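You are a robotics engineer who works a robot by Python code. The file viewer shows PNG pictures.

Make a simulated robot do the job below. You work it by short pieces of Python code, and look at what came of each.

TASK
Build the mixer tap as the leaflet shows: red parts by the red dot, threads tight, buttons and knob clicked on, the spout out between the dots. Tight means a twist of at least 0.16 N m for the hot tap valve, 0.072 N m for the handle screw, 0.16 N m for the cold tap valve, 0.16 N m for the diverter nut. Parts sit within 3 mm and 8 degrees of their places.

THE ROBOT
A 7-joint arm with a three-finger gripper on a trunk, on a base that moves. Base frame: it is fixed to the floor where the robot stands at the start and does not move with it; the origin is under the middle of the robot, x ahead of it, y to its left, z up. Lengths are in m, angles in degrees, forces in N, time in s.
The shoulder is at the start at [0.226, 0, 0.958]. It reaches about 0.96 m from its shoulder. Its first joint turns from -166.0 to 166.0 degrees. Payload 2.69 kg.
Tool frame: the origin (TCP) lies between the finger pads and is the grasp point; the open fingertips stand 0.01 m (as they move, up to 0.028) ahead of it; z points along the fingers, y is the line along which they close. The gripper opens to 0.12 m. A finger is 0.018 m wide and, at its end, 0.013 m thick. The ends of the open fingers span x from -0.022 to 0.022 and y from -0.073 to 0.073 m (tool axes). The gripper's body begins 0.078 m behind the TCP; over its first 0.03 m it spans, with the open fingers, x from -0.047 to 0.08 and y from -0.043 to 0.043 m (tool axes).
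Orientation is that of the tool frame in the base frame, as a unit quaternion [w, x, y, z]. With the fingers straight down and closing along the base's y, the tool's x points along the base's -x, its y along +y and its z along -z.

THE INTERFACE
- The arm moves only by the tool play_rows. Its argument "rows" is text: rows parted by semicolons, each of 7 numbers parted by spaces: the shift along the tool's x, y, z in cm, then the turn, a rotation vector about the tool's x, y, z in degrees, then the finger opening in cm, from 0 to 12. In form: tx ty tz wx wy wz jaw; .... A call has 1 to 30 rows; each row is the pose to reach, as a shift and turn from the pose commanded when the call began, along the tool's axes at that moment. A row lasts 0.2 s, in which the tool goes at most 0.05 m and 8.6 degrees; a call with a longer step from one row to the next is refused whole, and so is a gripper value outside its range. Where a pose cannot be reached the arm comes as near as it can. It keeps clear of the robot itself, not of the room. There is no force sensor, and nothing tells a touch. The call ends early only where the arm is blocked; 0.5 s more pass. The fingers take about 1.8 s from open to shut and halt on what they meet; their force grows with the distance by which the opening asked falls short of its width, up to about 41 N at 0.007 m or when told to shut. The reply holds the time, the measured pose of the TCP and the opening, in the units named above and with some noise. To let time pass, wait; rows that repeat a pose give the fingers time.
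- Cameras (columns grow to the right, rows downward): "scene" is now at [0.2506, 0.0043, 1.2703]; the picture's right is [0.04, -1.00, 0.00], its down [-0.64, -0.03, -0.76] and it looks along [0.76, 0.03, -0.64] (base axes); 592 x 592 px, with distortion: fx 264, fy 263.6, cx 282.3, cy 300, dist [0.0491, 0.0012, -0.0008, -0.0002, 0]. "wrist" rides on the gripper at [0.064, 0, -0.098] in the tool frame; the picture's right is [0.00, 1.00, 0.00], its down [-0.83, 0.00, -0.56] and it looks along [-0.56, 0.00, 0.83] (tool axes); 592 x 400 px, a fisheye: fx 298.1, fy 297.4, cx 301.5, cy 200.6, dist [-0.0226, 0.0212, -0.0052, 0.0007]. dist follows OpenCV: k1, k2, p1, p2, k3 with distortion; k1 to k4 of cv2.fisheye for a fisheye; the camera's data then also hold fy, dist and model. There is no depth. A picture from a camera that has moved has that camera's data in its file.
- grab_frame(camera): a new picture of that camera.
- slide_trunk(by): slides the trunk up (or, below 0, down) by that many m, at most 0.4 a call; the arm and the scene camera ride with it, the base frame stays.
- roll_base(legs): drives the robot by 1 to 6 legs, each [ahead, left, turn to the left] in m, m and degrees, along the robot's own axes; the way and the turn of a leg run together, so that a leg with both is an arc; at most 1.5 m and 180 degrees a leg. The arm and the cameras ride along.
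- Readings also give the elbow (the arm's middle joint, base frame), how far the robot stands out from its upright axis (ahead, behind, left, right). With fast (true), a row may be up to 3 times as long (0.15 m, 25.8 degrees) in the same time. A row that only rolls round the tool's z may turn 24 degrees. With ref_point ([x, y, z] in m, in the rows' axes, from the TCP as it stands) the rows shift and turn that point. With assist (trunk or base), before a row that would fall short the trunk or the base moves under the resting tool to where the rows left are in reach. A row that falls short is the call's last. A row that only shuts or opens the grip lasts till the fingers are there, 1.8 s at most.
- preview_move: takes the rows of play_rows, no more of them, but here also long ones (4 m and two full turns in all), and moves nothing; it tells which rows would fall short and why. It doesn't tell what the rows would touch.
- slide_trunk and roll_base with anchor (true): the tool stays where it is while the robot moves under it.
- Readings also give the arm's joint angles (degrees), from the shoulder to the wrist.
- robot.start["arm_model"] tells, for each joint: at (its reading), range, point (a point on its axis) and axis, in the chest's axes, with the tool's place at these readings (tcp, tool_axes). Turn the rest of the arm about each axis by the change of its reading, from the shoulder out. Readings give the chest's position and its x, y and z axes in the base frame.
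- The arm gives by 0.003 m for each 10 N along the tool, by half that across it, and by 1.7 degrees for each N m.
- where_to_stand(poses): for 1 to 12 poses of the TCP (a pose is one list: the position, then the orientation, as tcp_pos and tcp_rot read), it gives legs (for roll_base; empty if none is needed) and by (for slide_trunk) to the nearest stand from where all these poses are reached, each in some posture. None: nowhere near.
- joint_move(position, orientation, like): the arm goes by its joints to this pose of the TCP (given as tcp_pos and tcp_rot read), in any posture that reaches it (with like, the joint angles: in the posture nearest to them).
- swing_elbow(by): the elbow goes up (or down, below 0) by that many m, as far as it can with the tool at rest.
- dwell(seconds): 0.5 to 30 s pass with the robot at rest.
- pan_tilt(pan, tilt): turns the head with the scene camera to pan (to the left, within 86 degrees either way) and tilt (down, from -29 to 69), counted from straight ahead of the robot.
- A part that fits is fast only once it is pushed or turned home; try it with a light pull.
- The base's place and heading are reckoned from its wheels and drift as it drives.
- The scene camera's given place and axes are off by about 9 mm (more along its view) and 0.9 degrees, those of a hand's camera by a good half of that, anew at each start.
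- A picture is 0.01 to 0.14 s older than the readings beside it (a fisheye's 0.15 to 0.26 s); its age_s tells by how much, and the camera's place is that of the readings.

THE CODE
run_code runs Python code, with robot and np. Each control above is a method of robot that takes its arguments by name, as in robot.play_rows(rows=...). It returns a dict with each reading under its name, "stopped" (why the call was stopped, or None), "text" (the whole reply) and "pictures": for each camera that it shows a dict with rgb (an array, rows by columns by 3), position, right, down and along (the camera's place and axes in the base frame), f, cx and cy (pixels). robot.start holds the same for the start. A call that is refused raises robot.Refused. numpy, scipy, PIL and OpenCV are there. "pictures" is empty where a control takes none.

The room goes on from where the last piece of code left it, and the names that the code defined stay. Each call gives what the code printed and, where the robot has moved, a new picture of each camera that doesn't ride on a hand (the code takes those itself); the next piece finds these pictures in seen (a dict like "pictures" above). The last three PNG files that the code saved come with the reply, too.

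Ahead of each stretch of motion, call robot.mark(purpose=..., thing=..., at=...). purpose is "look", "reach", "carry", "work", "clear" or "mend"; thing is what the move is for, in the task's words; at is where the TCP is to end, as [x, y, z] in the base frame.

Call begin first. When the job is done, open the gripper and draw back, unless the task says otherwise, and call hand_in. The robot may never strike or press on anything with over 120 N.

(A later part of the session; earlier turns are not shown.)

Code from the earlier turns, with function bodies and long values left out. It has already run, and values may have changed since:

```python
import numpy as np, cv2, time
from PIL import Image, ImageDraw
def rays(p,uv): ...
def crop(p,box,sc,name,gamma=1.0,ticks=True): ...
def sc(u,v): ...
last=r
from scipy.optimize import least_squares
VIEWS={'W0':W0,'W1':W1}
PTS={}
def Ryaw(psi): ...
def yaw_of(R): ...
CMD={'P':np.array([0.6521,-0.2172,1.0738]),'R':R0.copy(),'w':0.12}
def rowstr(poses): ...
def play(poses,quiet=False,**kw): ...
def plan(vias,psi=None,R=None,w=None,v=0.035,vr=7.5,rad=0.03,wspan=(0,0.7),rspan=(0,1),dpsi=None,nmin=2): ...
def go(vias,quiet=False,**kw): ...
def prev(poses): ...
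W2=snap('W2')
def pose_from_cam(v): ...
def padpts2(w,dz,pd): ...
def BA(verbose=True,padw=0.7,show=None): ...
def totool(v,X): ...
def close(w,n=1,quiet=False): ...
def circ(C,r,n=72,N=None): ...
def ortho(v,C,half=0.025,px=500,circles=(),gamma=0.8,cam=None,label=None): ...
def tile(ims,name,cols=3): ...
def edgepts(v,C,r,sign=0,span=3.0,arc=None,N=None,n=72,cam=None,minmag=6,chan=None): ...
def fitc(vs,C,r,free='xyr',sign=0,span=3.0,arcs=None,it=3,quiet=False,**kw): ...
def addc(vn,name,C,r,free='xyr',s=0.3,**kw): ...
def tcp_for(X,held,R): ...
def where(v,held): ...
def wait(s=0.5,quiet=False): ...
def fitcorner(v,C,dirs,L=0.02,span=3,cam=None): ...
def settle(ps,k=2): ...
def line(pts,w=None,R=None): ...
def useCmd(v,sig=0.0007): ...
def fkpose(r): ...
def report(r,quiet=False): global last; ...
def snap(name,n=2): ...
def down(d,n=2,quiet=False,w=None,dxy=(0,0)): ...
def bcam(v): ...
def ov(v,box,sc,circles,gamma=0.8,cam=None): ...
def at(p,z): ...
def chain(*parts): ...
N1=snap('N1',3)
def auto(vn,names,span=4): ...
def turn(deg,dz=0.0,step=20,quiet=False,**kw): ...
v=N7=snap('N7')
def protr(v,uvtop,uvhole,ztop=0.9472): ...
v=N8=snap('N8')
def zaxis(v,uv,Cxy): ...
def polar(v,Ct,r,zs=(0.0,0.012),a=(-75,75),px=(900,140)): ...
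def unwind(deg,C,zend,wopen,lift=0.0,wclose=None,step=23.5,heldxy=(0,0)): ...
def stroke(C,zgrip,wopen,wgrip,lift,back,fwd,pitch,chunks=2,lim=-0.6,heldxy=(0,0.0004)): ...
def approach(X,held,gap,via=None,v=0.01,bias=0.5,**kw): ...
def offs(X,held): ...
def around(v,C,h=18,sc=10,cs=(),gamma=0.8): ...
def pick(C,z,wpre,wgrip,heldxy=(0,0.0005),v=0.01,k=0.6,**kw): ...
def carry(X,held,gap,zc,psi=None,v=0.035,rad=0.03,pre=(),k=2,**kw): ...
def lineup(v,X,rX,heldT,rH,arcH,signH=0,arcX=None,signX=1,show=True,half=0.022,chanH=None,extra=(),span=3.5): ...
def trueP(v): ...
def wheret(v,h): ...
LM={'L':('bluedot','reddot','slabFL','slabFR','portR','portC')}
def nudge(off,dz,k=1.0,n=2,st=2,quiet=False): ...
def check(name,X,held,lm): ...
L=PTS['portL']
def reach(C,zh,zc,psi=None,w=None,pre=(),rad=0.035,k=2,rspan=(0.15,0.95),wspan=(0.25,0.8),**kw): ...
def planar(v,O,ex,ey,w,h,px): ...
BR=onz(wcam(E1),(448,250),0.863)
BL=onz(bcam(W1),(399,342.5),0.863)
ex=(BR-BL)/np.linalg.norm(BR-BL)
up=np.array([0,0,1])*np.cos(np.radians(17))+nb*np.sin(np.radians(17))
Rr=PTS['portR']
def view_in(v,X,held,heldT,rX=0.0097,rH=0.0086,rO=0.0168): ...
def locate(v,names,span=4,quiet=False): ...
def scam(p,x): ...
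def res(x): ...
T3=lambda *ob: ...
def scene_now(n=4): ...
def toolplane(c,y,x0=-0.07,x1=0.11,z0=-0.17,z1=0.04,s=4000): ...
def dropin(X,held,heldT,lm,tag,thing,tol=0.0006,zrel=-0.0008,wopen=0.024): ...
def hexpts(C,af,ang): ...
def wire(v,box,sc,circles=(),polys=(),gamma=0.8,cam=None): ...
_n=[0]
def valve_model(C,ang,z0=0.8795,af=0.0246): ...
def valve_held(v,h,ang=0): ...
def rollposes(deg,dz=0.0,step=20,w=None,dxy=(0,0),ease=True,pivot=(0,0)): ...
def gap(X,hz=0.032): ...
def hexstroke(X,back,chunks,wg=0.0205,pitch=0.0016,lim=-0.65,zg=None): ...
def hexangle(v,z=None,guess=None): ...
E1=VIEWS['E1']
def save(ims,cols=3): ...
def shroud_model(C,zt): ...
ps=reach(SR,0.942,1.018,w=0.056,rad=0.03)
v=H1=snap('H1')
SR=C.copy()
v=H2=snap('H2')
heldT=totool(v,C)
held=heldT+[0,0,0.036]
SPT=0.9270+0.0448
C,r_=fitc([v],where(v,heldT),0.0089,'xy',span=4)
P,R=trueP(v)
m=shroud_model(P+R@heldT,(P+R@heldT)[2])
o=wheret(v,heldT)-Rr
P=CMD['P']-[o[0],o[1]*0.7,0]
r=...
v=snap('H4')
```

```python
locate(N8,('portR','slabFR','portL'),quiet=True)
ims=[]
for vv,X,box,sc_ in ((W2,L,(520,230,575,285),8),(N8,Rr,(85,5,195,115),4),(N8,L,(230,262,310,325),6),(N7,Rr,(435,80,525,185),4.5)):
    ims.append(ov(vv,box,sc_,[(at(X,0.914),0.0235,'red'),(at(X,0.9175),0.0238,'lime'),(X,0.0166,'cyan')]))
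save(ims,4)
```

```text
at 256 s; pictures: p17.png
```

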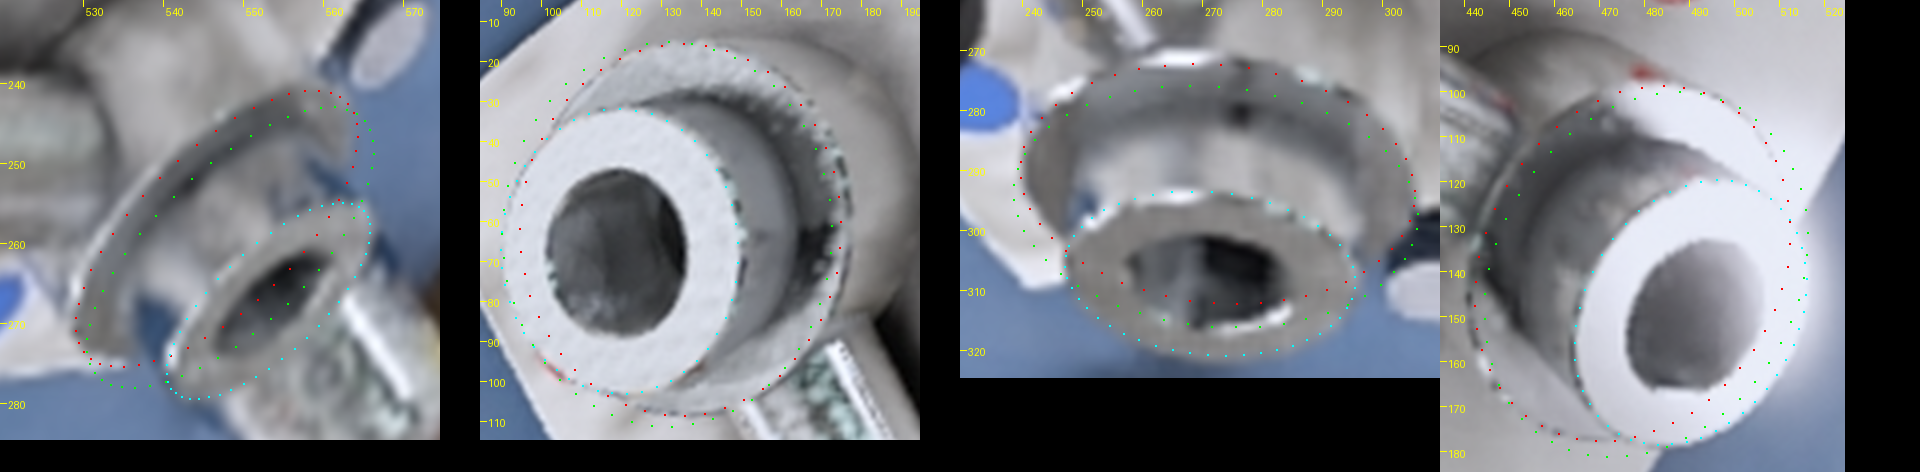

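```python
play(settle(line([CMD['P']+[0,0,0.003],CMD['P']+[0,0,0.0045]],w=0.05),2))
v=snap('H5'); locate(v,('reddot','slabFR','slabNR','bluedot'))
m=shroud_model(Rr,0.950); m['circles']+=[(at(Rr,0.914),0.0235,'yellow'),(at(Rr,SPT),0.0041,'yellow'),(at(Rr,0.953),0.0073,'cyan')]
Sn=scene_now(3)
save([wire(v,(230,90,370,250),4,**m),ov(Sn,(362,312,408,365),11,m['circles'][1:4],cam=Sn)])
```

```text
t 257.3 P [ 0.8053 -0.1693  0.9655] yaw -133.1 eP [-0.8 -0.2  0.2] eR [-0.17 -0.01 -0.11] tcp-fk [ 0.2 -1.7  1.7] w 49.6/50.0 q [ 85 108 -75 114 -67  96  79] ch 1.0331
H5 pic pose [ 0.806  -0.1704  0.9648] dv [ 0.76 -1.13 -0.66] [-0.03  0.02  0.02] res [ 0.1 -2.  -1.3  0.6  0.2  1.7  0.5  0.1]
at 257 s; pictures: scene, p18.png
```

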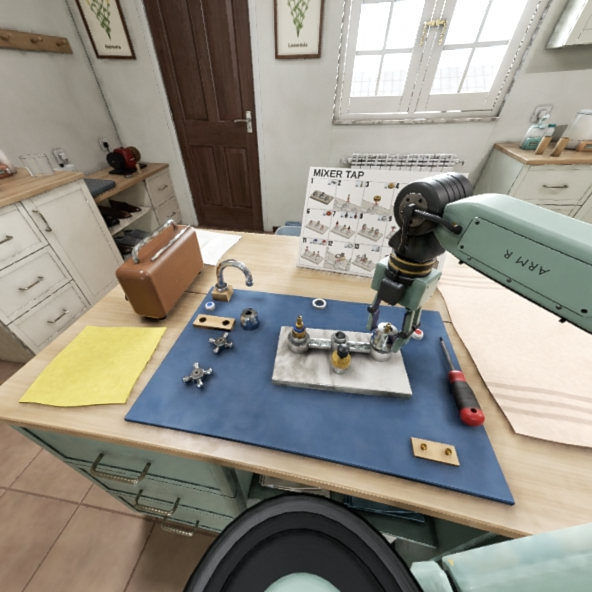

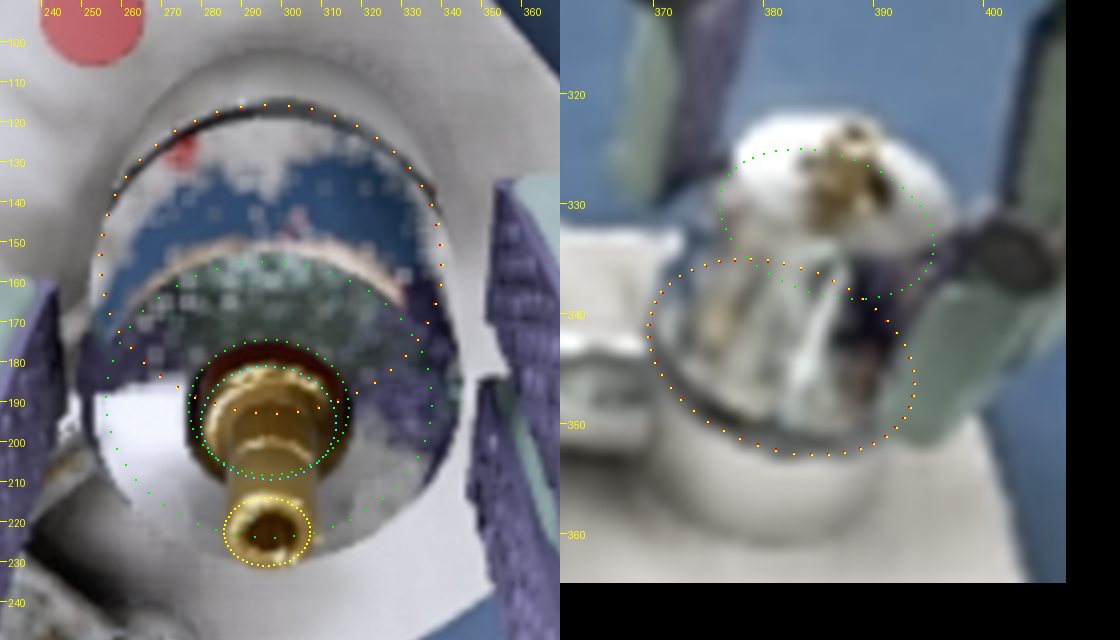

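```python
save([crop(VIEWS[n],(245,100,350,235),3.8,None,0.7) for n in ('H2','H3','H4','H5')],4)
save([planar(E1,BR-ex*0.165+up*0.075,ex,-up,0.075,0.06,10000),planar(N1,BL+ex*0.15+up*0.09,ex,-up,0.18,0.09,6000)],2)
```

```text
at 257 s; pictures: p19.png
```

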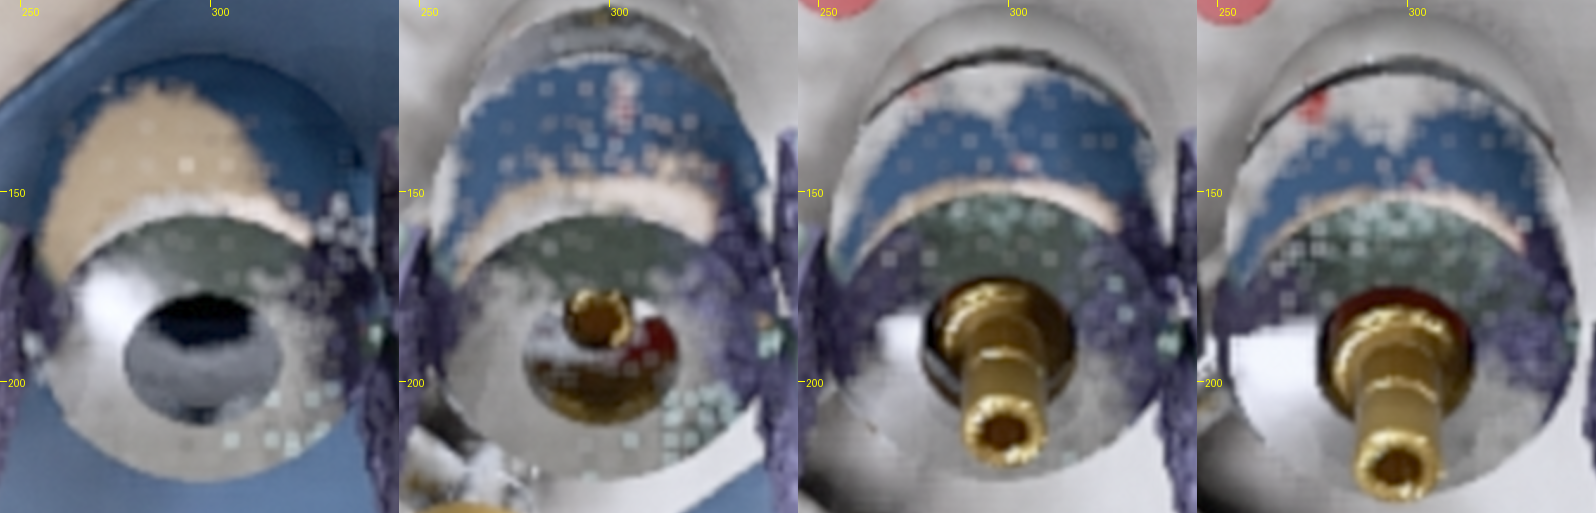

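```python
robot.mark(purpose='mend',thing='right shroud',at=list(at(Rr,0.978)))
ex_=CMD['R'][:,0]
g=at(Rr,0.9785)+ex_*0.0012
ps=plan([g],v=0.008,w=0.047); ps.append((g,ps[-1][1],0.036)); play(ps)
play(settle(line([g-ex_*0.0015,g-ex_*0.003+[0,0,-0.0005]]),1))
close(0.048); wait(0.5,True)
v=snap('H6'); locate(v,('reddot','slabFR','slabNR','bluedot'))
Sn=scene_now(3)
save([wire(v,(230,90,370,250),4,**m),ov(Sn,(362,312,408,365),11,m['circles'][1:4],cam=Sn)])
```

```text
t 258.9 P [ 0.8064 -0.1702  0.9779] yaw -133.2 eP [-0.1  0.7 -0.6] eR [-0.03 -0.01 -0.18] tcp-fk [-0.   0.1  2.9] w 42.7/36.0 q [ 85 109 -74 113 -66  97  79] ch 1.0331
t 259.6 P [ 0.8057 -0.1695  0.9786] yaw -133.1 eP [ 1.3 -0.9  0.6] eR [ 0.11  0.61 -0.09] tcp-fk [ 0.2 -0.2  2.1] w 42.7/36.0 q [ 86 109 -74 114 -66  96  79] ch 1.0331
t 260.2 P [ 0.8037 -0.1684  0.9776] yaw -133.0 eP [-0.7  0.3 -0.4] eR [-0.   -0.05 -0.01] tcp-fk [ 0.4 -0.1  2. ] w 47.6/48.0 q [ 86 109 -74 114 -66  96  79] ch 1.0331
H6 pic pose [ 0.804  -0.1689  0.9772] dv [ 0.16 -1.05  0.51] [0.01 0.   0.02] res [ 0.3 -1.9 -0.8  0.3 -0.1  0.7  0.2  0.7]
at 261 s; pictures: scene, p21.png
```

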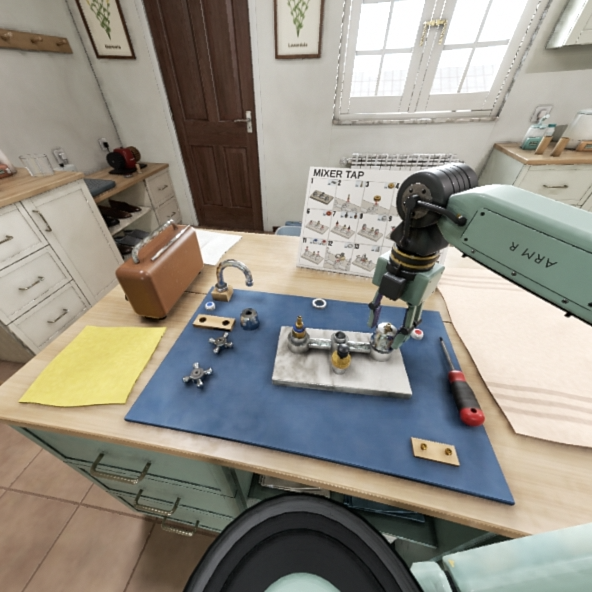

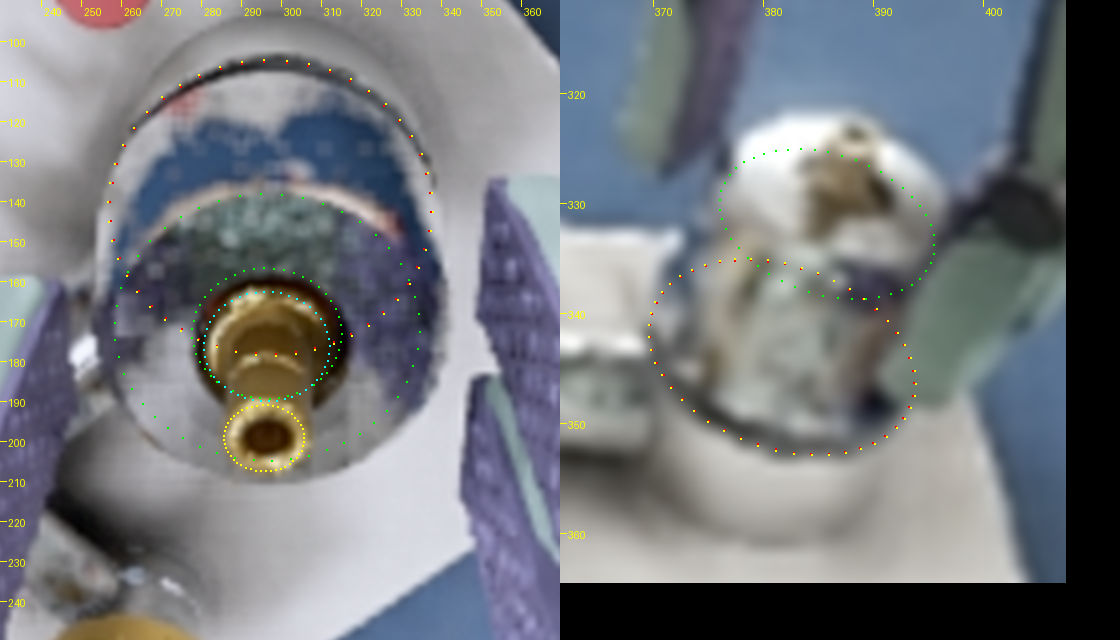

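```python
def fit3(vs,C,r,N=(0,0,1),arcs=None,span=4,freeN=True,freer=False,**kw):
    x=np.r_[C,N[0],N[1],r]
    for it in range(4):
        Nn=np.array([x[3],x[4],1]); E=[]
        for i,v in enumerate(vs):
            c=bcam(v); a0=(180-yaw_of(v['R']))%360
            E.append((c,rays(c,edgepts(v,x[:3],x[5],0,span if it<2 else 2,None if arcs is None else [(a0+a,a0+b) for a,b in arcs],N=Nn,cam=c,n=120,**kw))))
        def res(y):
            z=x+y*[1e-3,1e-3,1e-3,0.02*freeN,0.02*freeN,1e-3*freer]; n=np.array([z[3],z[4],1]); o=[]
            for c,d in E:
                Q=c['position']+d*(((z[:3]-c['position'])@n)/(d@n))[:,None]; o.append((np.linalg.norm(Q-z[:3],axis=1)-z[5])*298/np.linalg.norm(z[:3]-c['position']))
            return np.r_[np.concatenate(o),y*0.01]
        o=least_squares(res,np.zeros(6),loss='cauchy',f_scale=0.4); x=x+o.x*[1e-3,1e-3,1e-3,0.02*freeN,0.02*freeN,1e-3*freer]
    print('C',x[:3],'tilt',np.degrees(x[3:5]).round(1),'r %.2f'%(x[5]*1e3),'med %.2f'%np.median(np.abs(o.fun[:-6]))); return x
H5,H6=VIEWS['H5'],VIEWS['H6']
fit3([H1],at(SR,0.9037),0.018,arcs=[(-50,50),(130,230)],freeN=False,freer=True); fit3([H2],at(SR+[0.001,0.0016,0],0.9037),0.0089,freeN=False,freer=False)
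xa=fit3([H5,H6],at(Rr,0.954)+ex_*0.001,0.0089,N=(0.05,-0.05),arcs=[(-130,130)])
xb=fit3([H5,H6],at(Rr,0.954)+ex_*0.001,0.0185,N=(0.05,-0.05),arcs=[(-50,50),(110,160),(200,250)],freer=True)
save([crop(x_,(235,95,360,240),4.2,None,0.7) for x_ in (H1,H2,H6)])
```

```text
C [ 0.948  -0.2457  0.9035] tilt [0. 0.] r 18.00 med 0.17
C [ 0.9493 -0.2445  0.9052] tilt [0. 0.] r 8.90 med 0.19
C [ 0.8063 -0.1714  0.9564] tilt [-11.2   0.1] r 8.90 med 0.45
C [ 0.8036 -0.1684  0.9482] tilt [ 1.7 -5.6] r 19.49 med 0.40
at 261 s; pictures: p22.png
```

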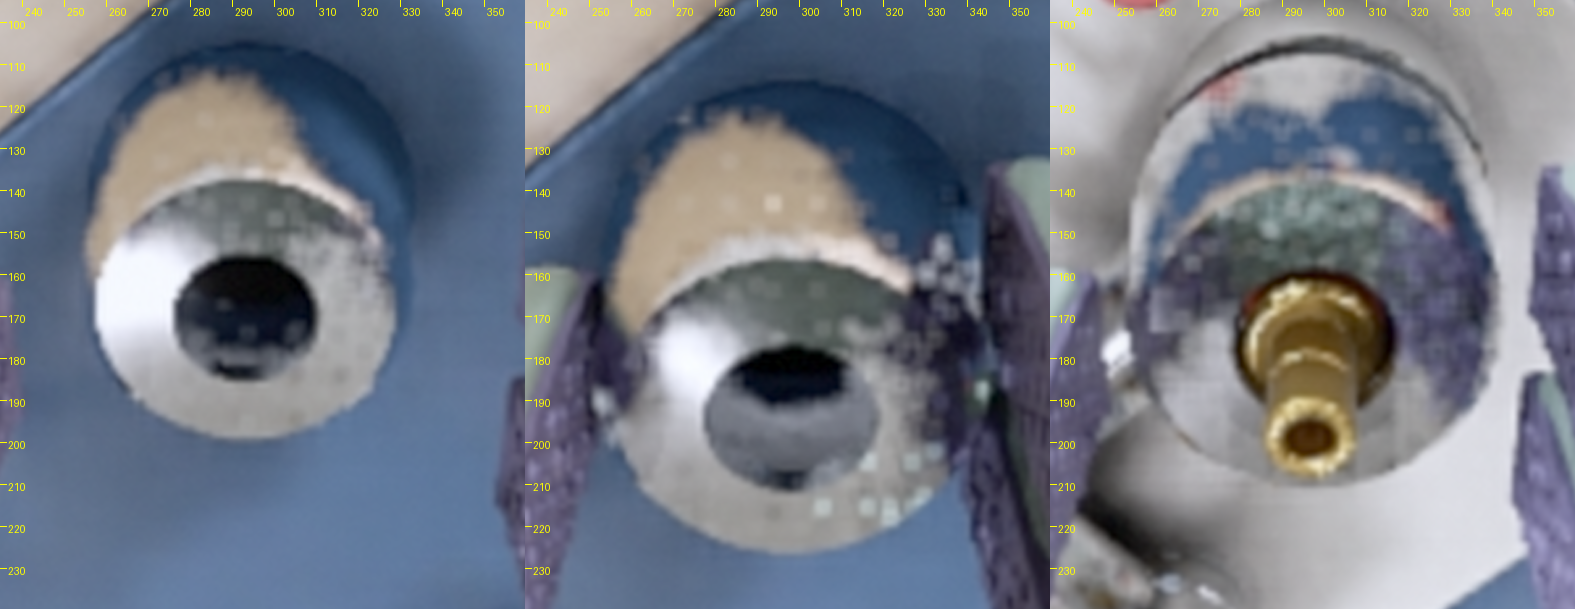

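```python
robot.mark(purpose='mend',thing='right shroud',at=list(at(Rr,0.965)))
g=at(Rr,0.9665)-[0.0003,-0.0003,0]
ps=plan([at(g,0.975),g],dpsi=-90,w=0.056,wspan=(0,0.3),rad=0.003,vr=8.3); ps.append((g,ps[-1][1],0.036)); play(ps)
v=snap('H7'); C,r_=fitc([v],at(Rr,0.954),0.0089,'xy',span=5); print(totool(v,C)*1000)
save([crop(v,(235,95,360,240),4.2,None,0.7),crop(v,(0,0,592,400),1.3,None)])
```

```text
t 265.4 P [ 0.8051 -0.1697  0.966 ] yaw 136.8 eP [-0.3  0.  -0.5] eR [ 0.03 -0.02 -0.17] tcp-fk [-0.  -1.6  1.7] w 42.5/36.0 q [ 85 106 -74 114 -69  98 -10] ch 1.0334
fit C [ 0.8051 -0.1703  0.954 ] r 8.90 n 60 med px 0.44
[-0.5154  0.454  12.0236]
at 265 s; pictures: scene, p23.png
```

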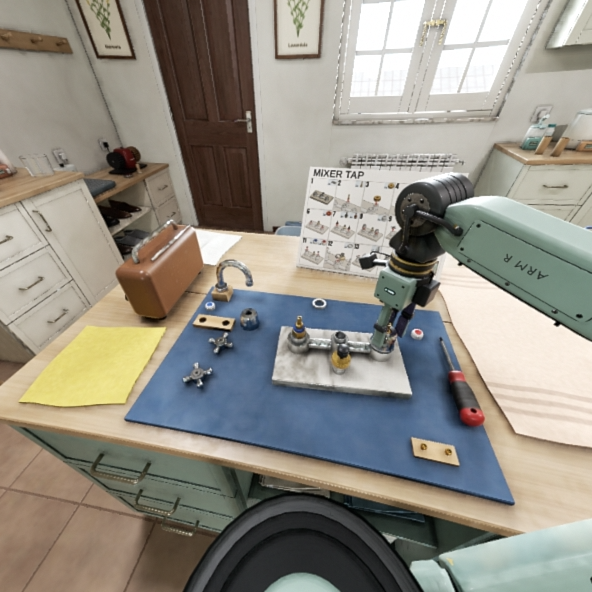

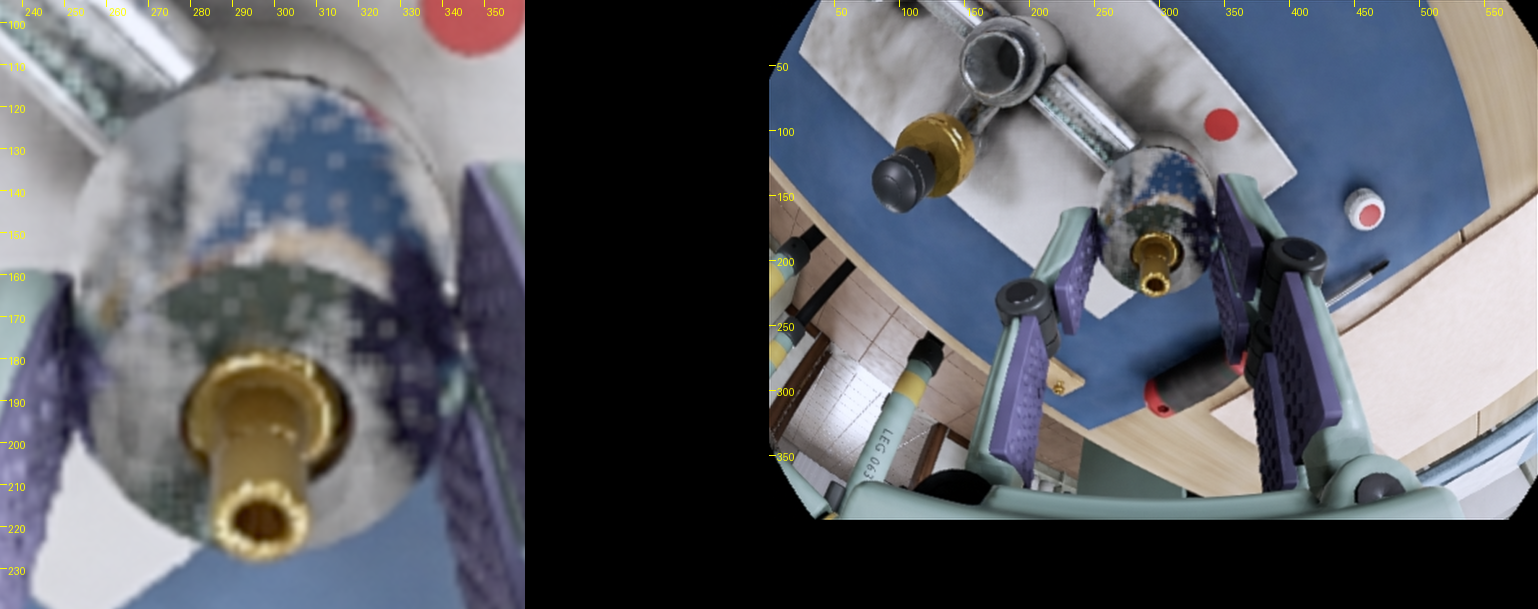

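```python
v=VIEWS['H7']; LM['R4']=('reddot','slabFR','portC','redbtn','slabNL'); locate(v,LM['R4']); o=wheret(v,np.array([-0.0003,0.0004,0.012]))-Rr; print(o*1000)
r=play(settle(line([CMD['P']+[-o[0],-o[1],-0.002],CMD['P']+[-o[0],-o[1],-0.0055]]),1))
v=snap('H8'); locate(v,LM['R4']); save([crop(v,(235,95,360,240),4.2,None,0.7)])
```

```text
H7 pic pose [ 0.8056 -0.1706  0.9664] dv [ 0.46 -0.94  0.33] [ 0.    0.05 -0.06] res [-0.1  0.2 -0.4  0.2  0.5 -1.2 -0.1  0.5 -1.3  1.5]
[-0.0522 -1.1208 27.4493]
t 266.1 P [ 0.8052 -0.1693  0.9613] yaw 137.0 eP [-0.2 -0.7  0.3] eR [-0.18 -0.47  0.  ] tcp-fk [-0.5 -0.2  2. ] w 42.5/36.0 q [ 85 106 -74 115 -69  98  -9] ch 1.0335
H8 pic pose [ 0.8053 -0.1698  0.9643] dv [ 0.11 -0.51  3.07] [ 0.02  0.04 -0.01] res [ 0.6  0.5 -0.2  0.4 -0.  -0.8 -0.4 -0.1 -0.7  1.8]
at 266 s; pictures: scene, p24.png
```

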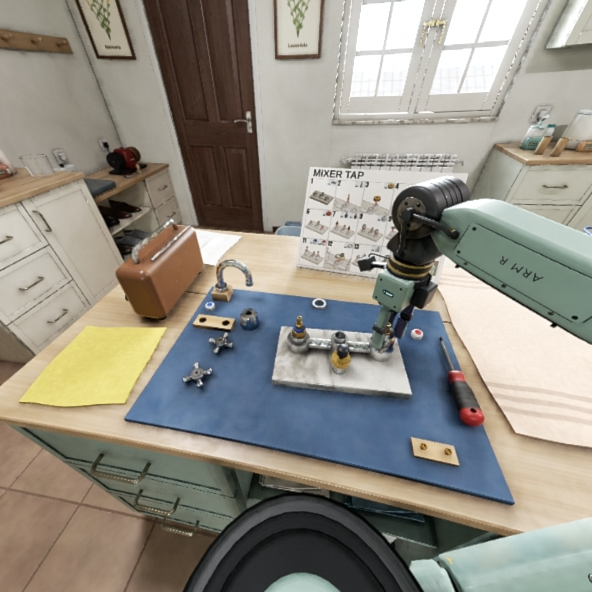

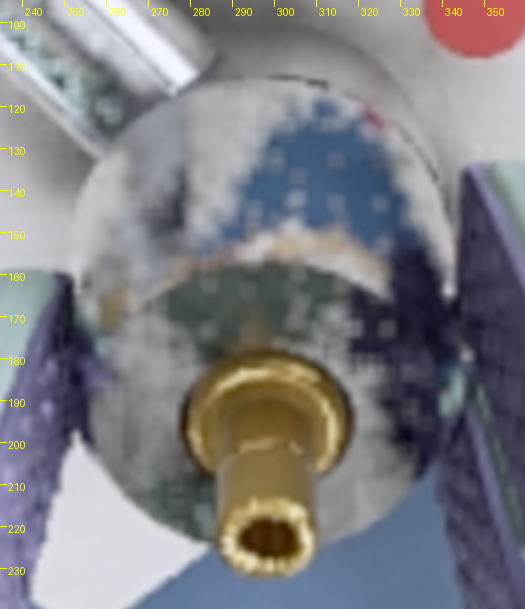

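```python
robot.mark(purpose='clear',thing='right shroud',at=list(CMD['P']))
close(0.054)
v=snap('H9'); locate(v,LM['R4']); m=shroud_model(Rr,0.950); im1=wire(v,(235,95,360,250),3.6,**m)
SL=PTS['shroudL']; robot.mark(purpose='reach',thing='left shroud',at=list(at(SL,0.9155)))
ps=reach(SL,0.942,1.022,w=0.055,rad=0.03); prev(ps); play(ps)
v=J1=snap('J1'); C,r_=fitc([v],SL,0.0089,span=5); print(totool(v,C)*1000)
Sn=scene_now(3)
save([im1,wire(v,(230,90,370,230),4,**shroud_model(C,SL[2])),crop(v,(0,0,592,400),1.0,None)])
```

```text
t 266.9 P [ 0.8051 -0.1679  0.9601] yaw 137.1 eP [-0.3  0.6 -0.9] eR [ 0.12 -0.05  0.08] tcp-fk [-0.5 -1.2  1.4] w 54.1/54.0 q [ 85 105 -74 115 -69  98  -9] ch 1.0333
H9 pic pose [ 0.8058 -0.1678  0.9606] dv [0.63 0.12 0.53] [0.02 0.02 0.05] res [ 0.5  0.3 -0.2  0.1 -0.1 -0.4 -0.1 -0.4 -0.2  2.3]
every row is in reach
t 271.0 P [0.902  0.1202 0.9418] yaw 137.1 eP [ 1.4 -0.7 -0.2] eR [ 0.03 -0.04  0.05] tcp-fk [ 0.6 -0.4  1.6] w 54.6/55.0 q [ 39 108 -83 101 -71  93  20] ch 1.0322
fit C [0.9004 0.1192 0.9039] r 8.85 n 72 med px 0.15
[-1.8191 -0.3619 37.8578]
at 271 s; pictures: scene, p25.png
```

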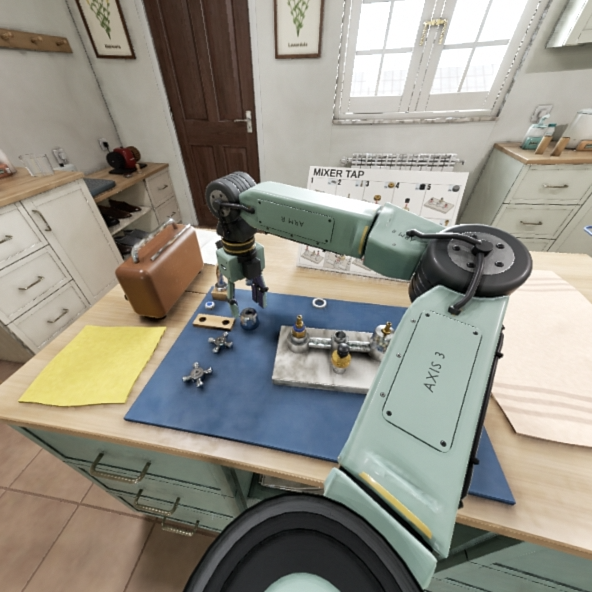

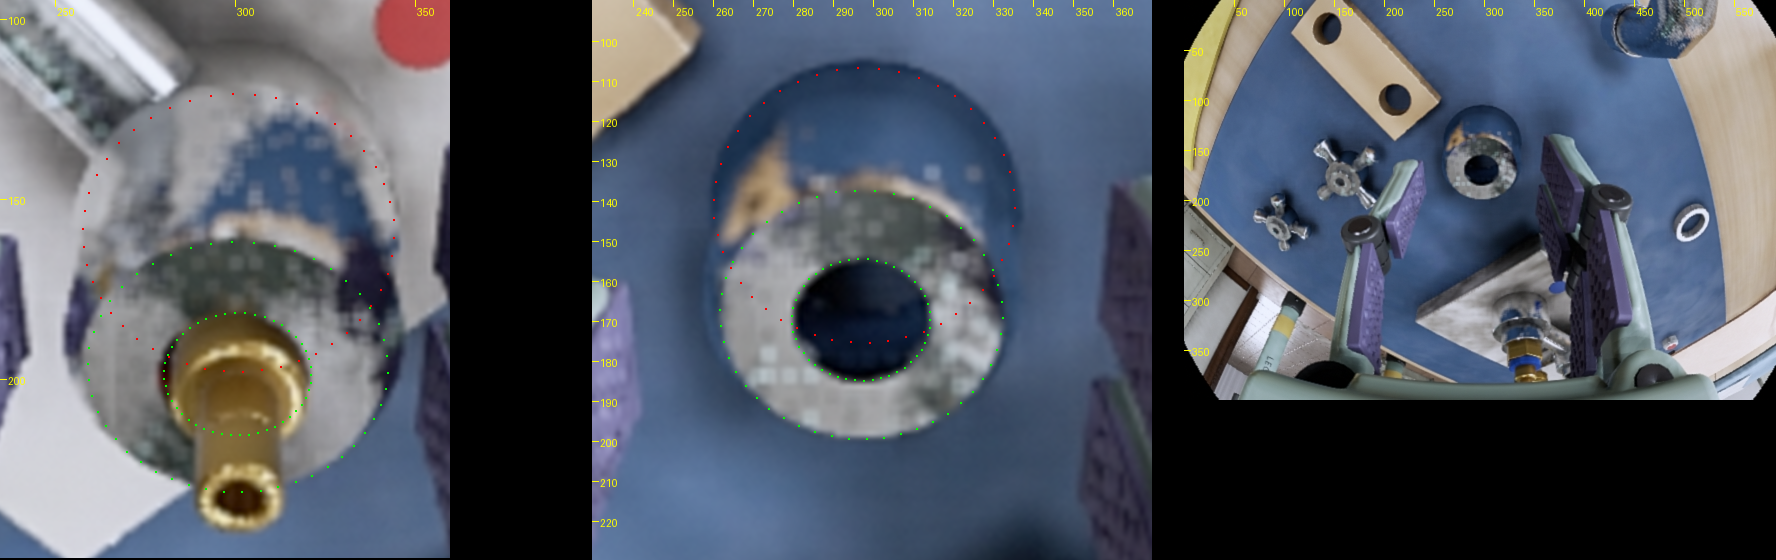

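```python
import inspect
v=snap('J2'); print(C)
save([Image.fromarray(np.clip(v['rgb'],0,255).astype(np.uint8)).resize((1184,800),Image.LANCZOS)],1)
```

```text
[0.9004 0.1192 0.9039]
at 271 s; pictures: p26.png
```

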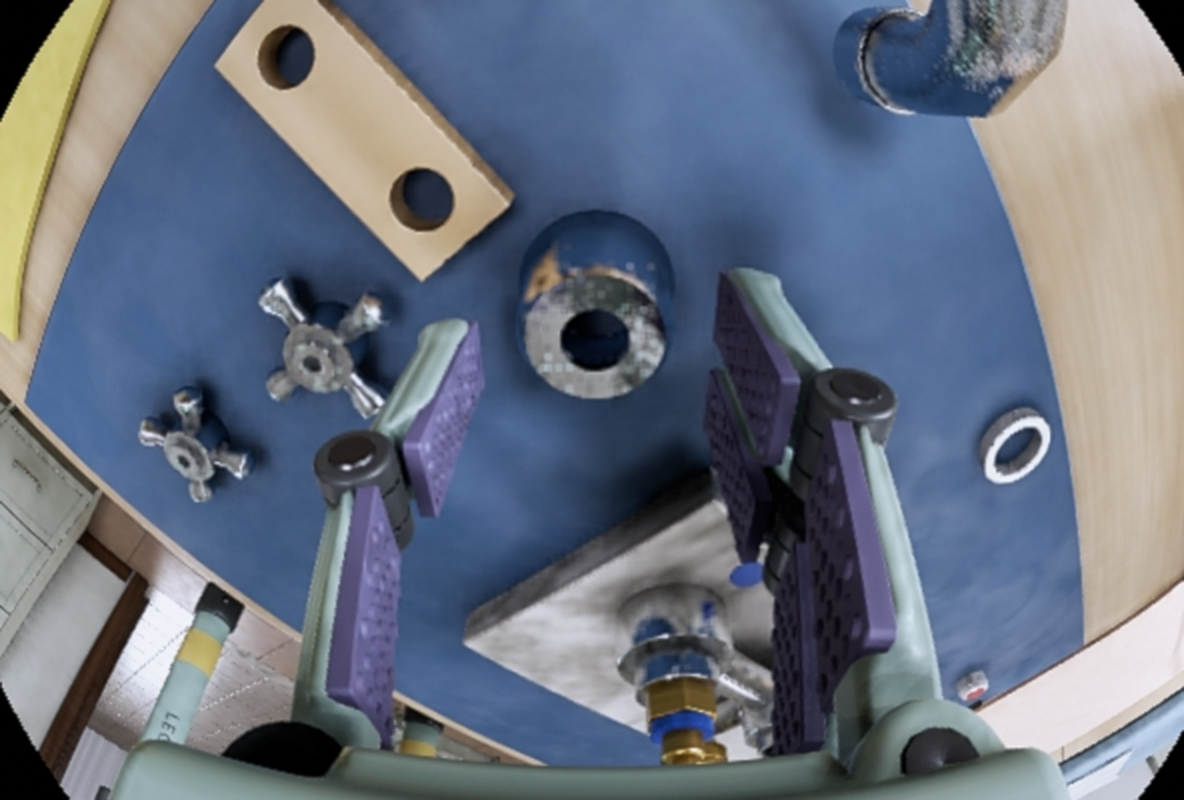

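```python
r=pick(C,0.9155,0.052,0.036,heldxy=(0,0.0002),k=0.4,v=0.012)
v=snap('J3')
save([crop(v,(200,100,400,330),4,None,0.8)],1)
```

```text
t 273.3 P [0.8987 0.1199 0.9163] yaw 137.0 eP [-1.   0.2  0.7] eR [0.07 0.01 0.02] tcp-fk [-0.1 -1.5  0.5] w 43.5/36.0 q [ 40 106 -85 103 -73  91  22] ch 1.0339
at 273 s; pictures: scene, p27.png
```

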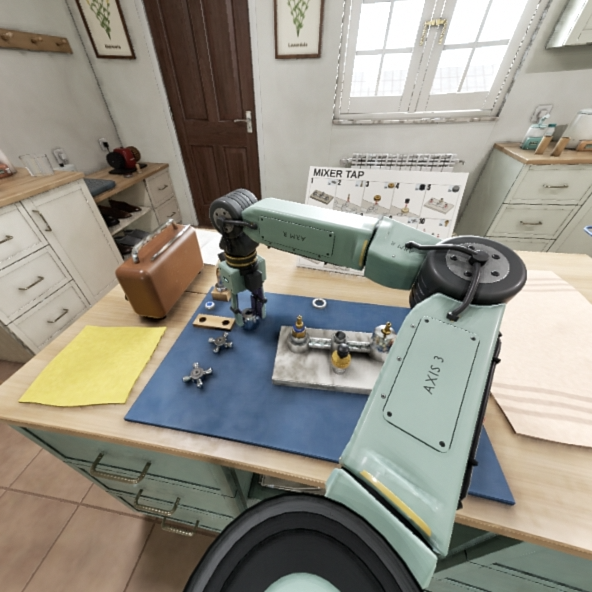

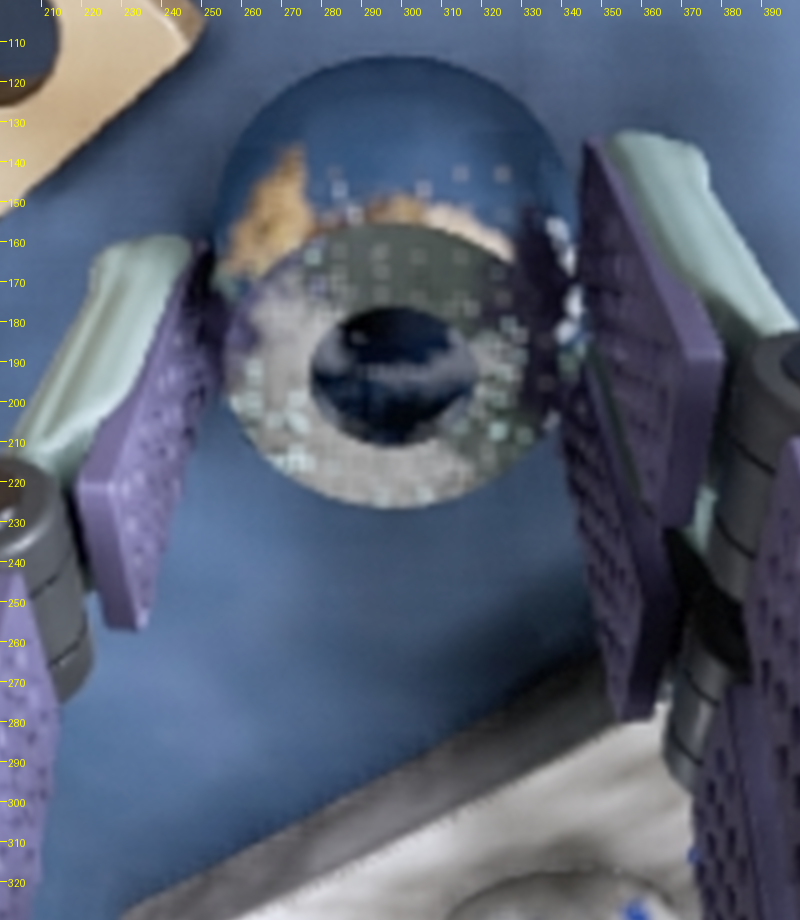

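```python
v=snap('J3',4)
C1,r1=fitc([v],C,0.0088,'xy',sign=1,span=4)
C1b,r1b=fitc([v],C1,0.0088,'xyr',sign=1,span=3)
C2,r2=fitc([v],C1,0.018,'xy',span=3,arcs=[[(43+130,43+230)]])
C3,r3=fitc([v],at(C1,0.8679),0.0232,'xy',span=3,arcs=[[(43-60,43+60)]])
for c_ in (C1,C1b,C2,C3): print(totool(v,c_)*1000)
save([wire(v,(230,100,370,240),6,**shroud_model(C1,0.9039))],1)
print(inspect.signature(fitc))
```

```text
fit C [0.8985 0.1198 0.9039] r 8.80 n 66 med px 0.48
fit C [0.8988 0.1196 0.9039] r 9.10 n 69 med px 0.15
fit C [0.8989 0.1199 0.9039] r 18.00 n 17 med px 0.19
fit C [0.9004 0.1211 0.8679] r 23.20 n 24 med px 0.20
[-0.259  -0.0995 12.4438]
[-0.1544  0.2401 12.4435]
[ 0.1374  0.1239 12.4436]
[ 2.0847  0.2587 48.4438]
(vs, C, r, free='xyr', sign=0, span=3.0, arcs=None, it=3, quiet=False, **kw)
at 273 s; pictures: p28.png
```

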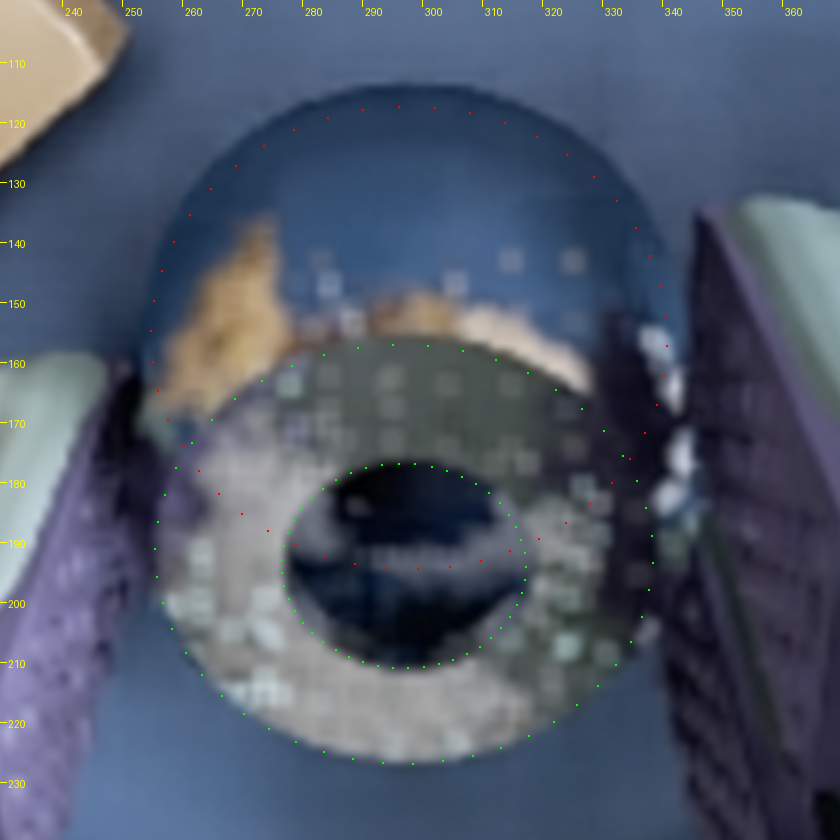

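```python
v2=VIEWS['J2']
A1,_=fitc([v2],C,0.009,'xyr',sign=1,span=3)
A3,_=fitc([v2],at(A1,0.8679),0.0232,'xy',span=4,arcs=[[(43-60,43+60)]])
A4,_=fitc([v2],at(A1,0.8679),0.0232,'xyr',span=4,arcs=[[(43-90,43+90)]])
print(totool(v2,A1)*1000,totool(v2,A3)*1000,totool(v2,A4)*1000)
A4,_=fitc([v],at(C1,0.8679),0.0232,'xyr',span=4,arcs=[[(43-75,43+75)]]); print(totool(v,A4)*1000)
save([wire(v2,(240,90,360,210),6,**shroud_model(A1,0.9039))],1)
```

```text
fit C [0.9004 0.1192 0.9039] r 8.86 n 72 med px 0.16
fit C [0.9016 0.1202 0.8679] r 23.20 n 24 med px 0.14
fit C [0.901  0.1196 0.8679] r 23.86 n 36 med px 0.12
[-1.8282 -0.3534 37.8578] [-0.3099 -0.2689 73.8567] [-1.0739 -0.2817 73.8572]
fit C [0.8997 0.1205 0.8679] r 23.98 n 29 med px 0.09
[ 1.1697  0.227  48.4437]
at 273 s; pictures: p29.png
```

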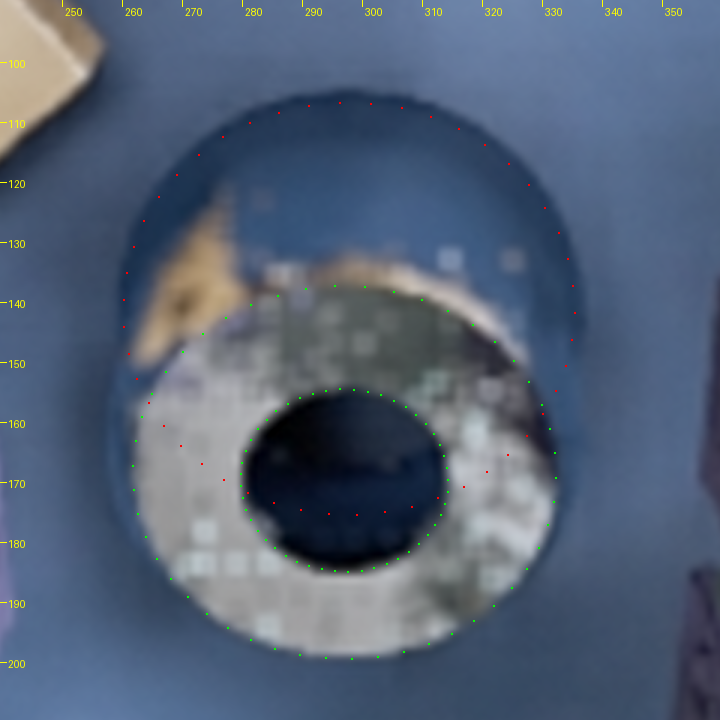

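```python
held=np.array([0.0002,0.0002,0.0484]); hole=np.array([0.0,0.0002,0.0124])
robot.mark(purpose='carry',thing='left shroud',at=[0.8185,0.0002,0.962])
ps=carry(at(L,0.914),held,0.028,SPT+0.012+held[2],rad=0.02)
play(ps)
v=snap('J4',3); locate(v,('slabFL','bluedot','slabNL','portC','reddot'))
print('hole off',(wheret(v,hole)-L)*1000,'true-cmd',(trueP(v)[0]-CMD['P'])*1000)
Hc=wheret(v,hole)
save([ov(v,(0,0,592,400),2,[(PTS['bluedot'],0.008),(PTS['portC'],0.0104),(PTS['reddot'],0.008)]),ov(v,(240,130,360,240),7,[(Hc,0.009),(at(L,SPT),0.0041,'red')])],2)
```

```text
t 276.2 P [ 0.8158 -0.001   0.989 ] yaw 137.1 eP [-2.1 -1.1 -1.4] eR [0.16 0.02 0.08] tcp-fk [ 0.1 -1.4 -0.1] w 43.5/36.0 q [ 64 108 -70 117 -65  99  16] ch 1.0339
J4 pic pose [ 0.8165 -0.001   0.9888] dv [ 0.69 -0.   -0.2 ] [0.04 0.01 0.06] res [ 0.1  0.8 -1.2 -1.1  0.9 -0.1  3.1  6.1 -0.6 -1.2]
hole off [-1.9025 -1.2321 49.8316] true-cmd [-1.4346 -1.1322 -1.586 ]
at 276 s; pictures: scene
```

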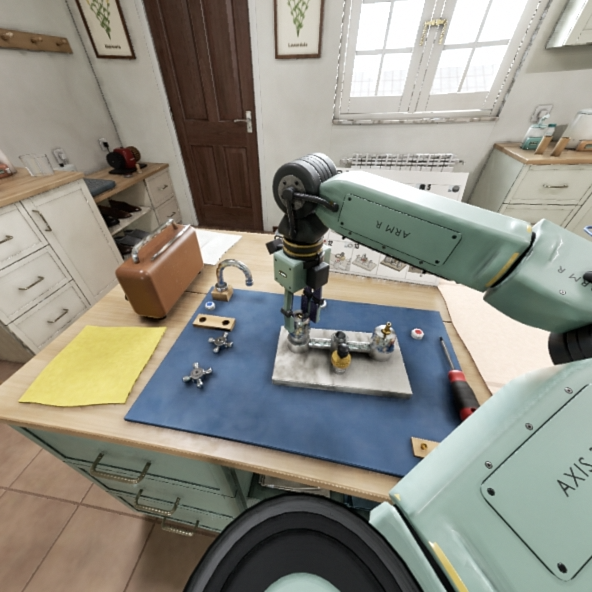

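View /workdir/runs/start0/p30.png

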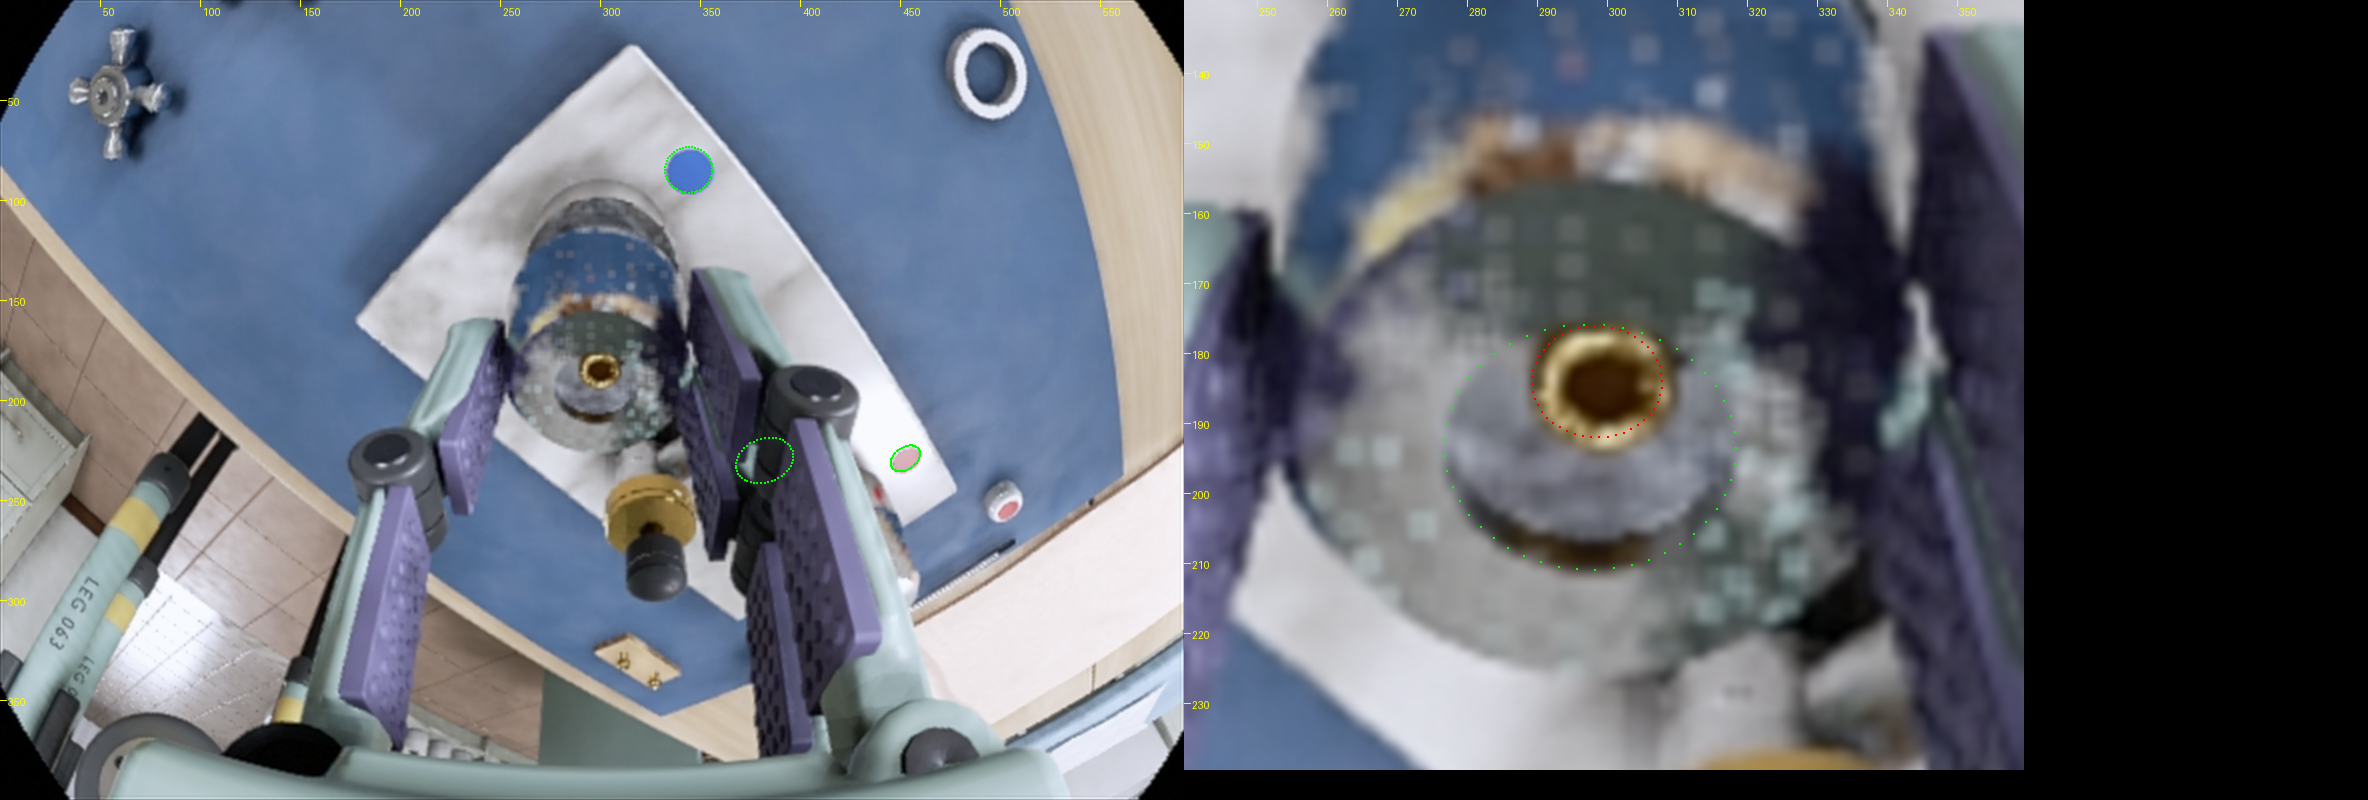

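```python
nudge((-0.0016,-0.0010),-0.0185,n=4,st=2)
v=snap('J5',3); locate(v,('slabFL','bluedot','slabNL','reddot'))
Hc=wheret(v,hole); print('hole off',(Hc-L)*1000,Hc[2],'true-cmd',(trueP(v)[0]-CMD['P'])*1000)
save([ov(v,(255,150,345,240),9,[(Hc,0.009),(at(L,SPT),0.0041,'red'),(at(L,0.953),0.0073,'cyan')])],1)
```

```text
t 277.5 P [0.8205 0.0017 0.9749] yaw 137.1 eP [1.  0.6 3. ] eR [ 0.14 -0.11  0.11] tcp-fk [-1.  -0.5  0.5] w 43.3/36.0 q [ 63 107 -72 118 -66  98  16] ch 1.0341
J5 pic pose [0.8205 0.0019 0.9743] dv [ 0.03  0.17 -0.62] [0.01 0.01 0.1 ] res [ 0.5  1.  -0.7 -0.5  0.3  0.9  0.5 -0.3]
hole off [ 2.1207  1.6072 35.2821] 0.9618638382711928 true-cmd [1.0082 0.7355 2.3643]
at 278 s; pictures: scene, p31.png
```

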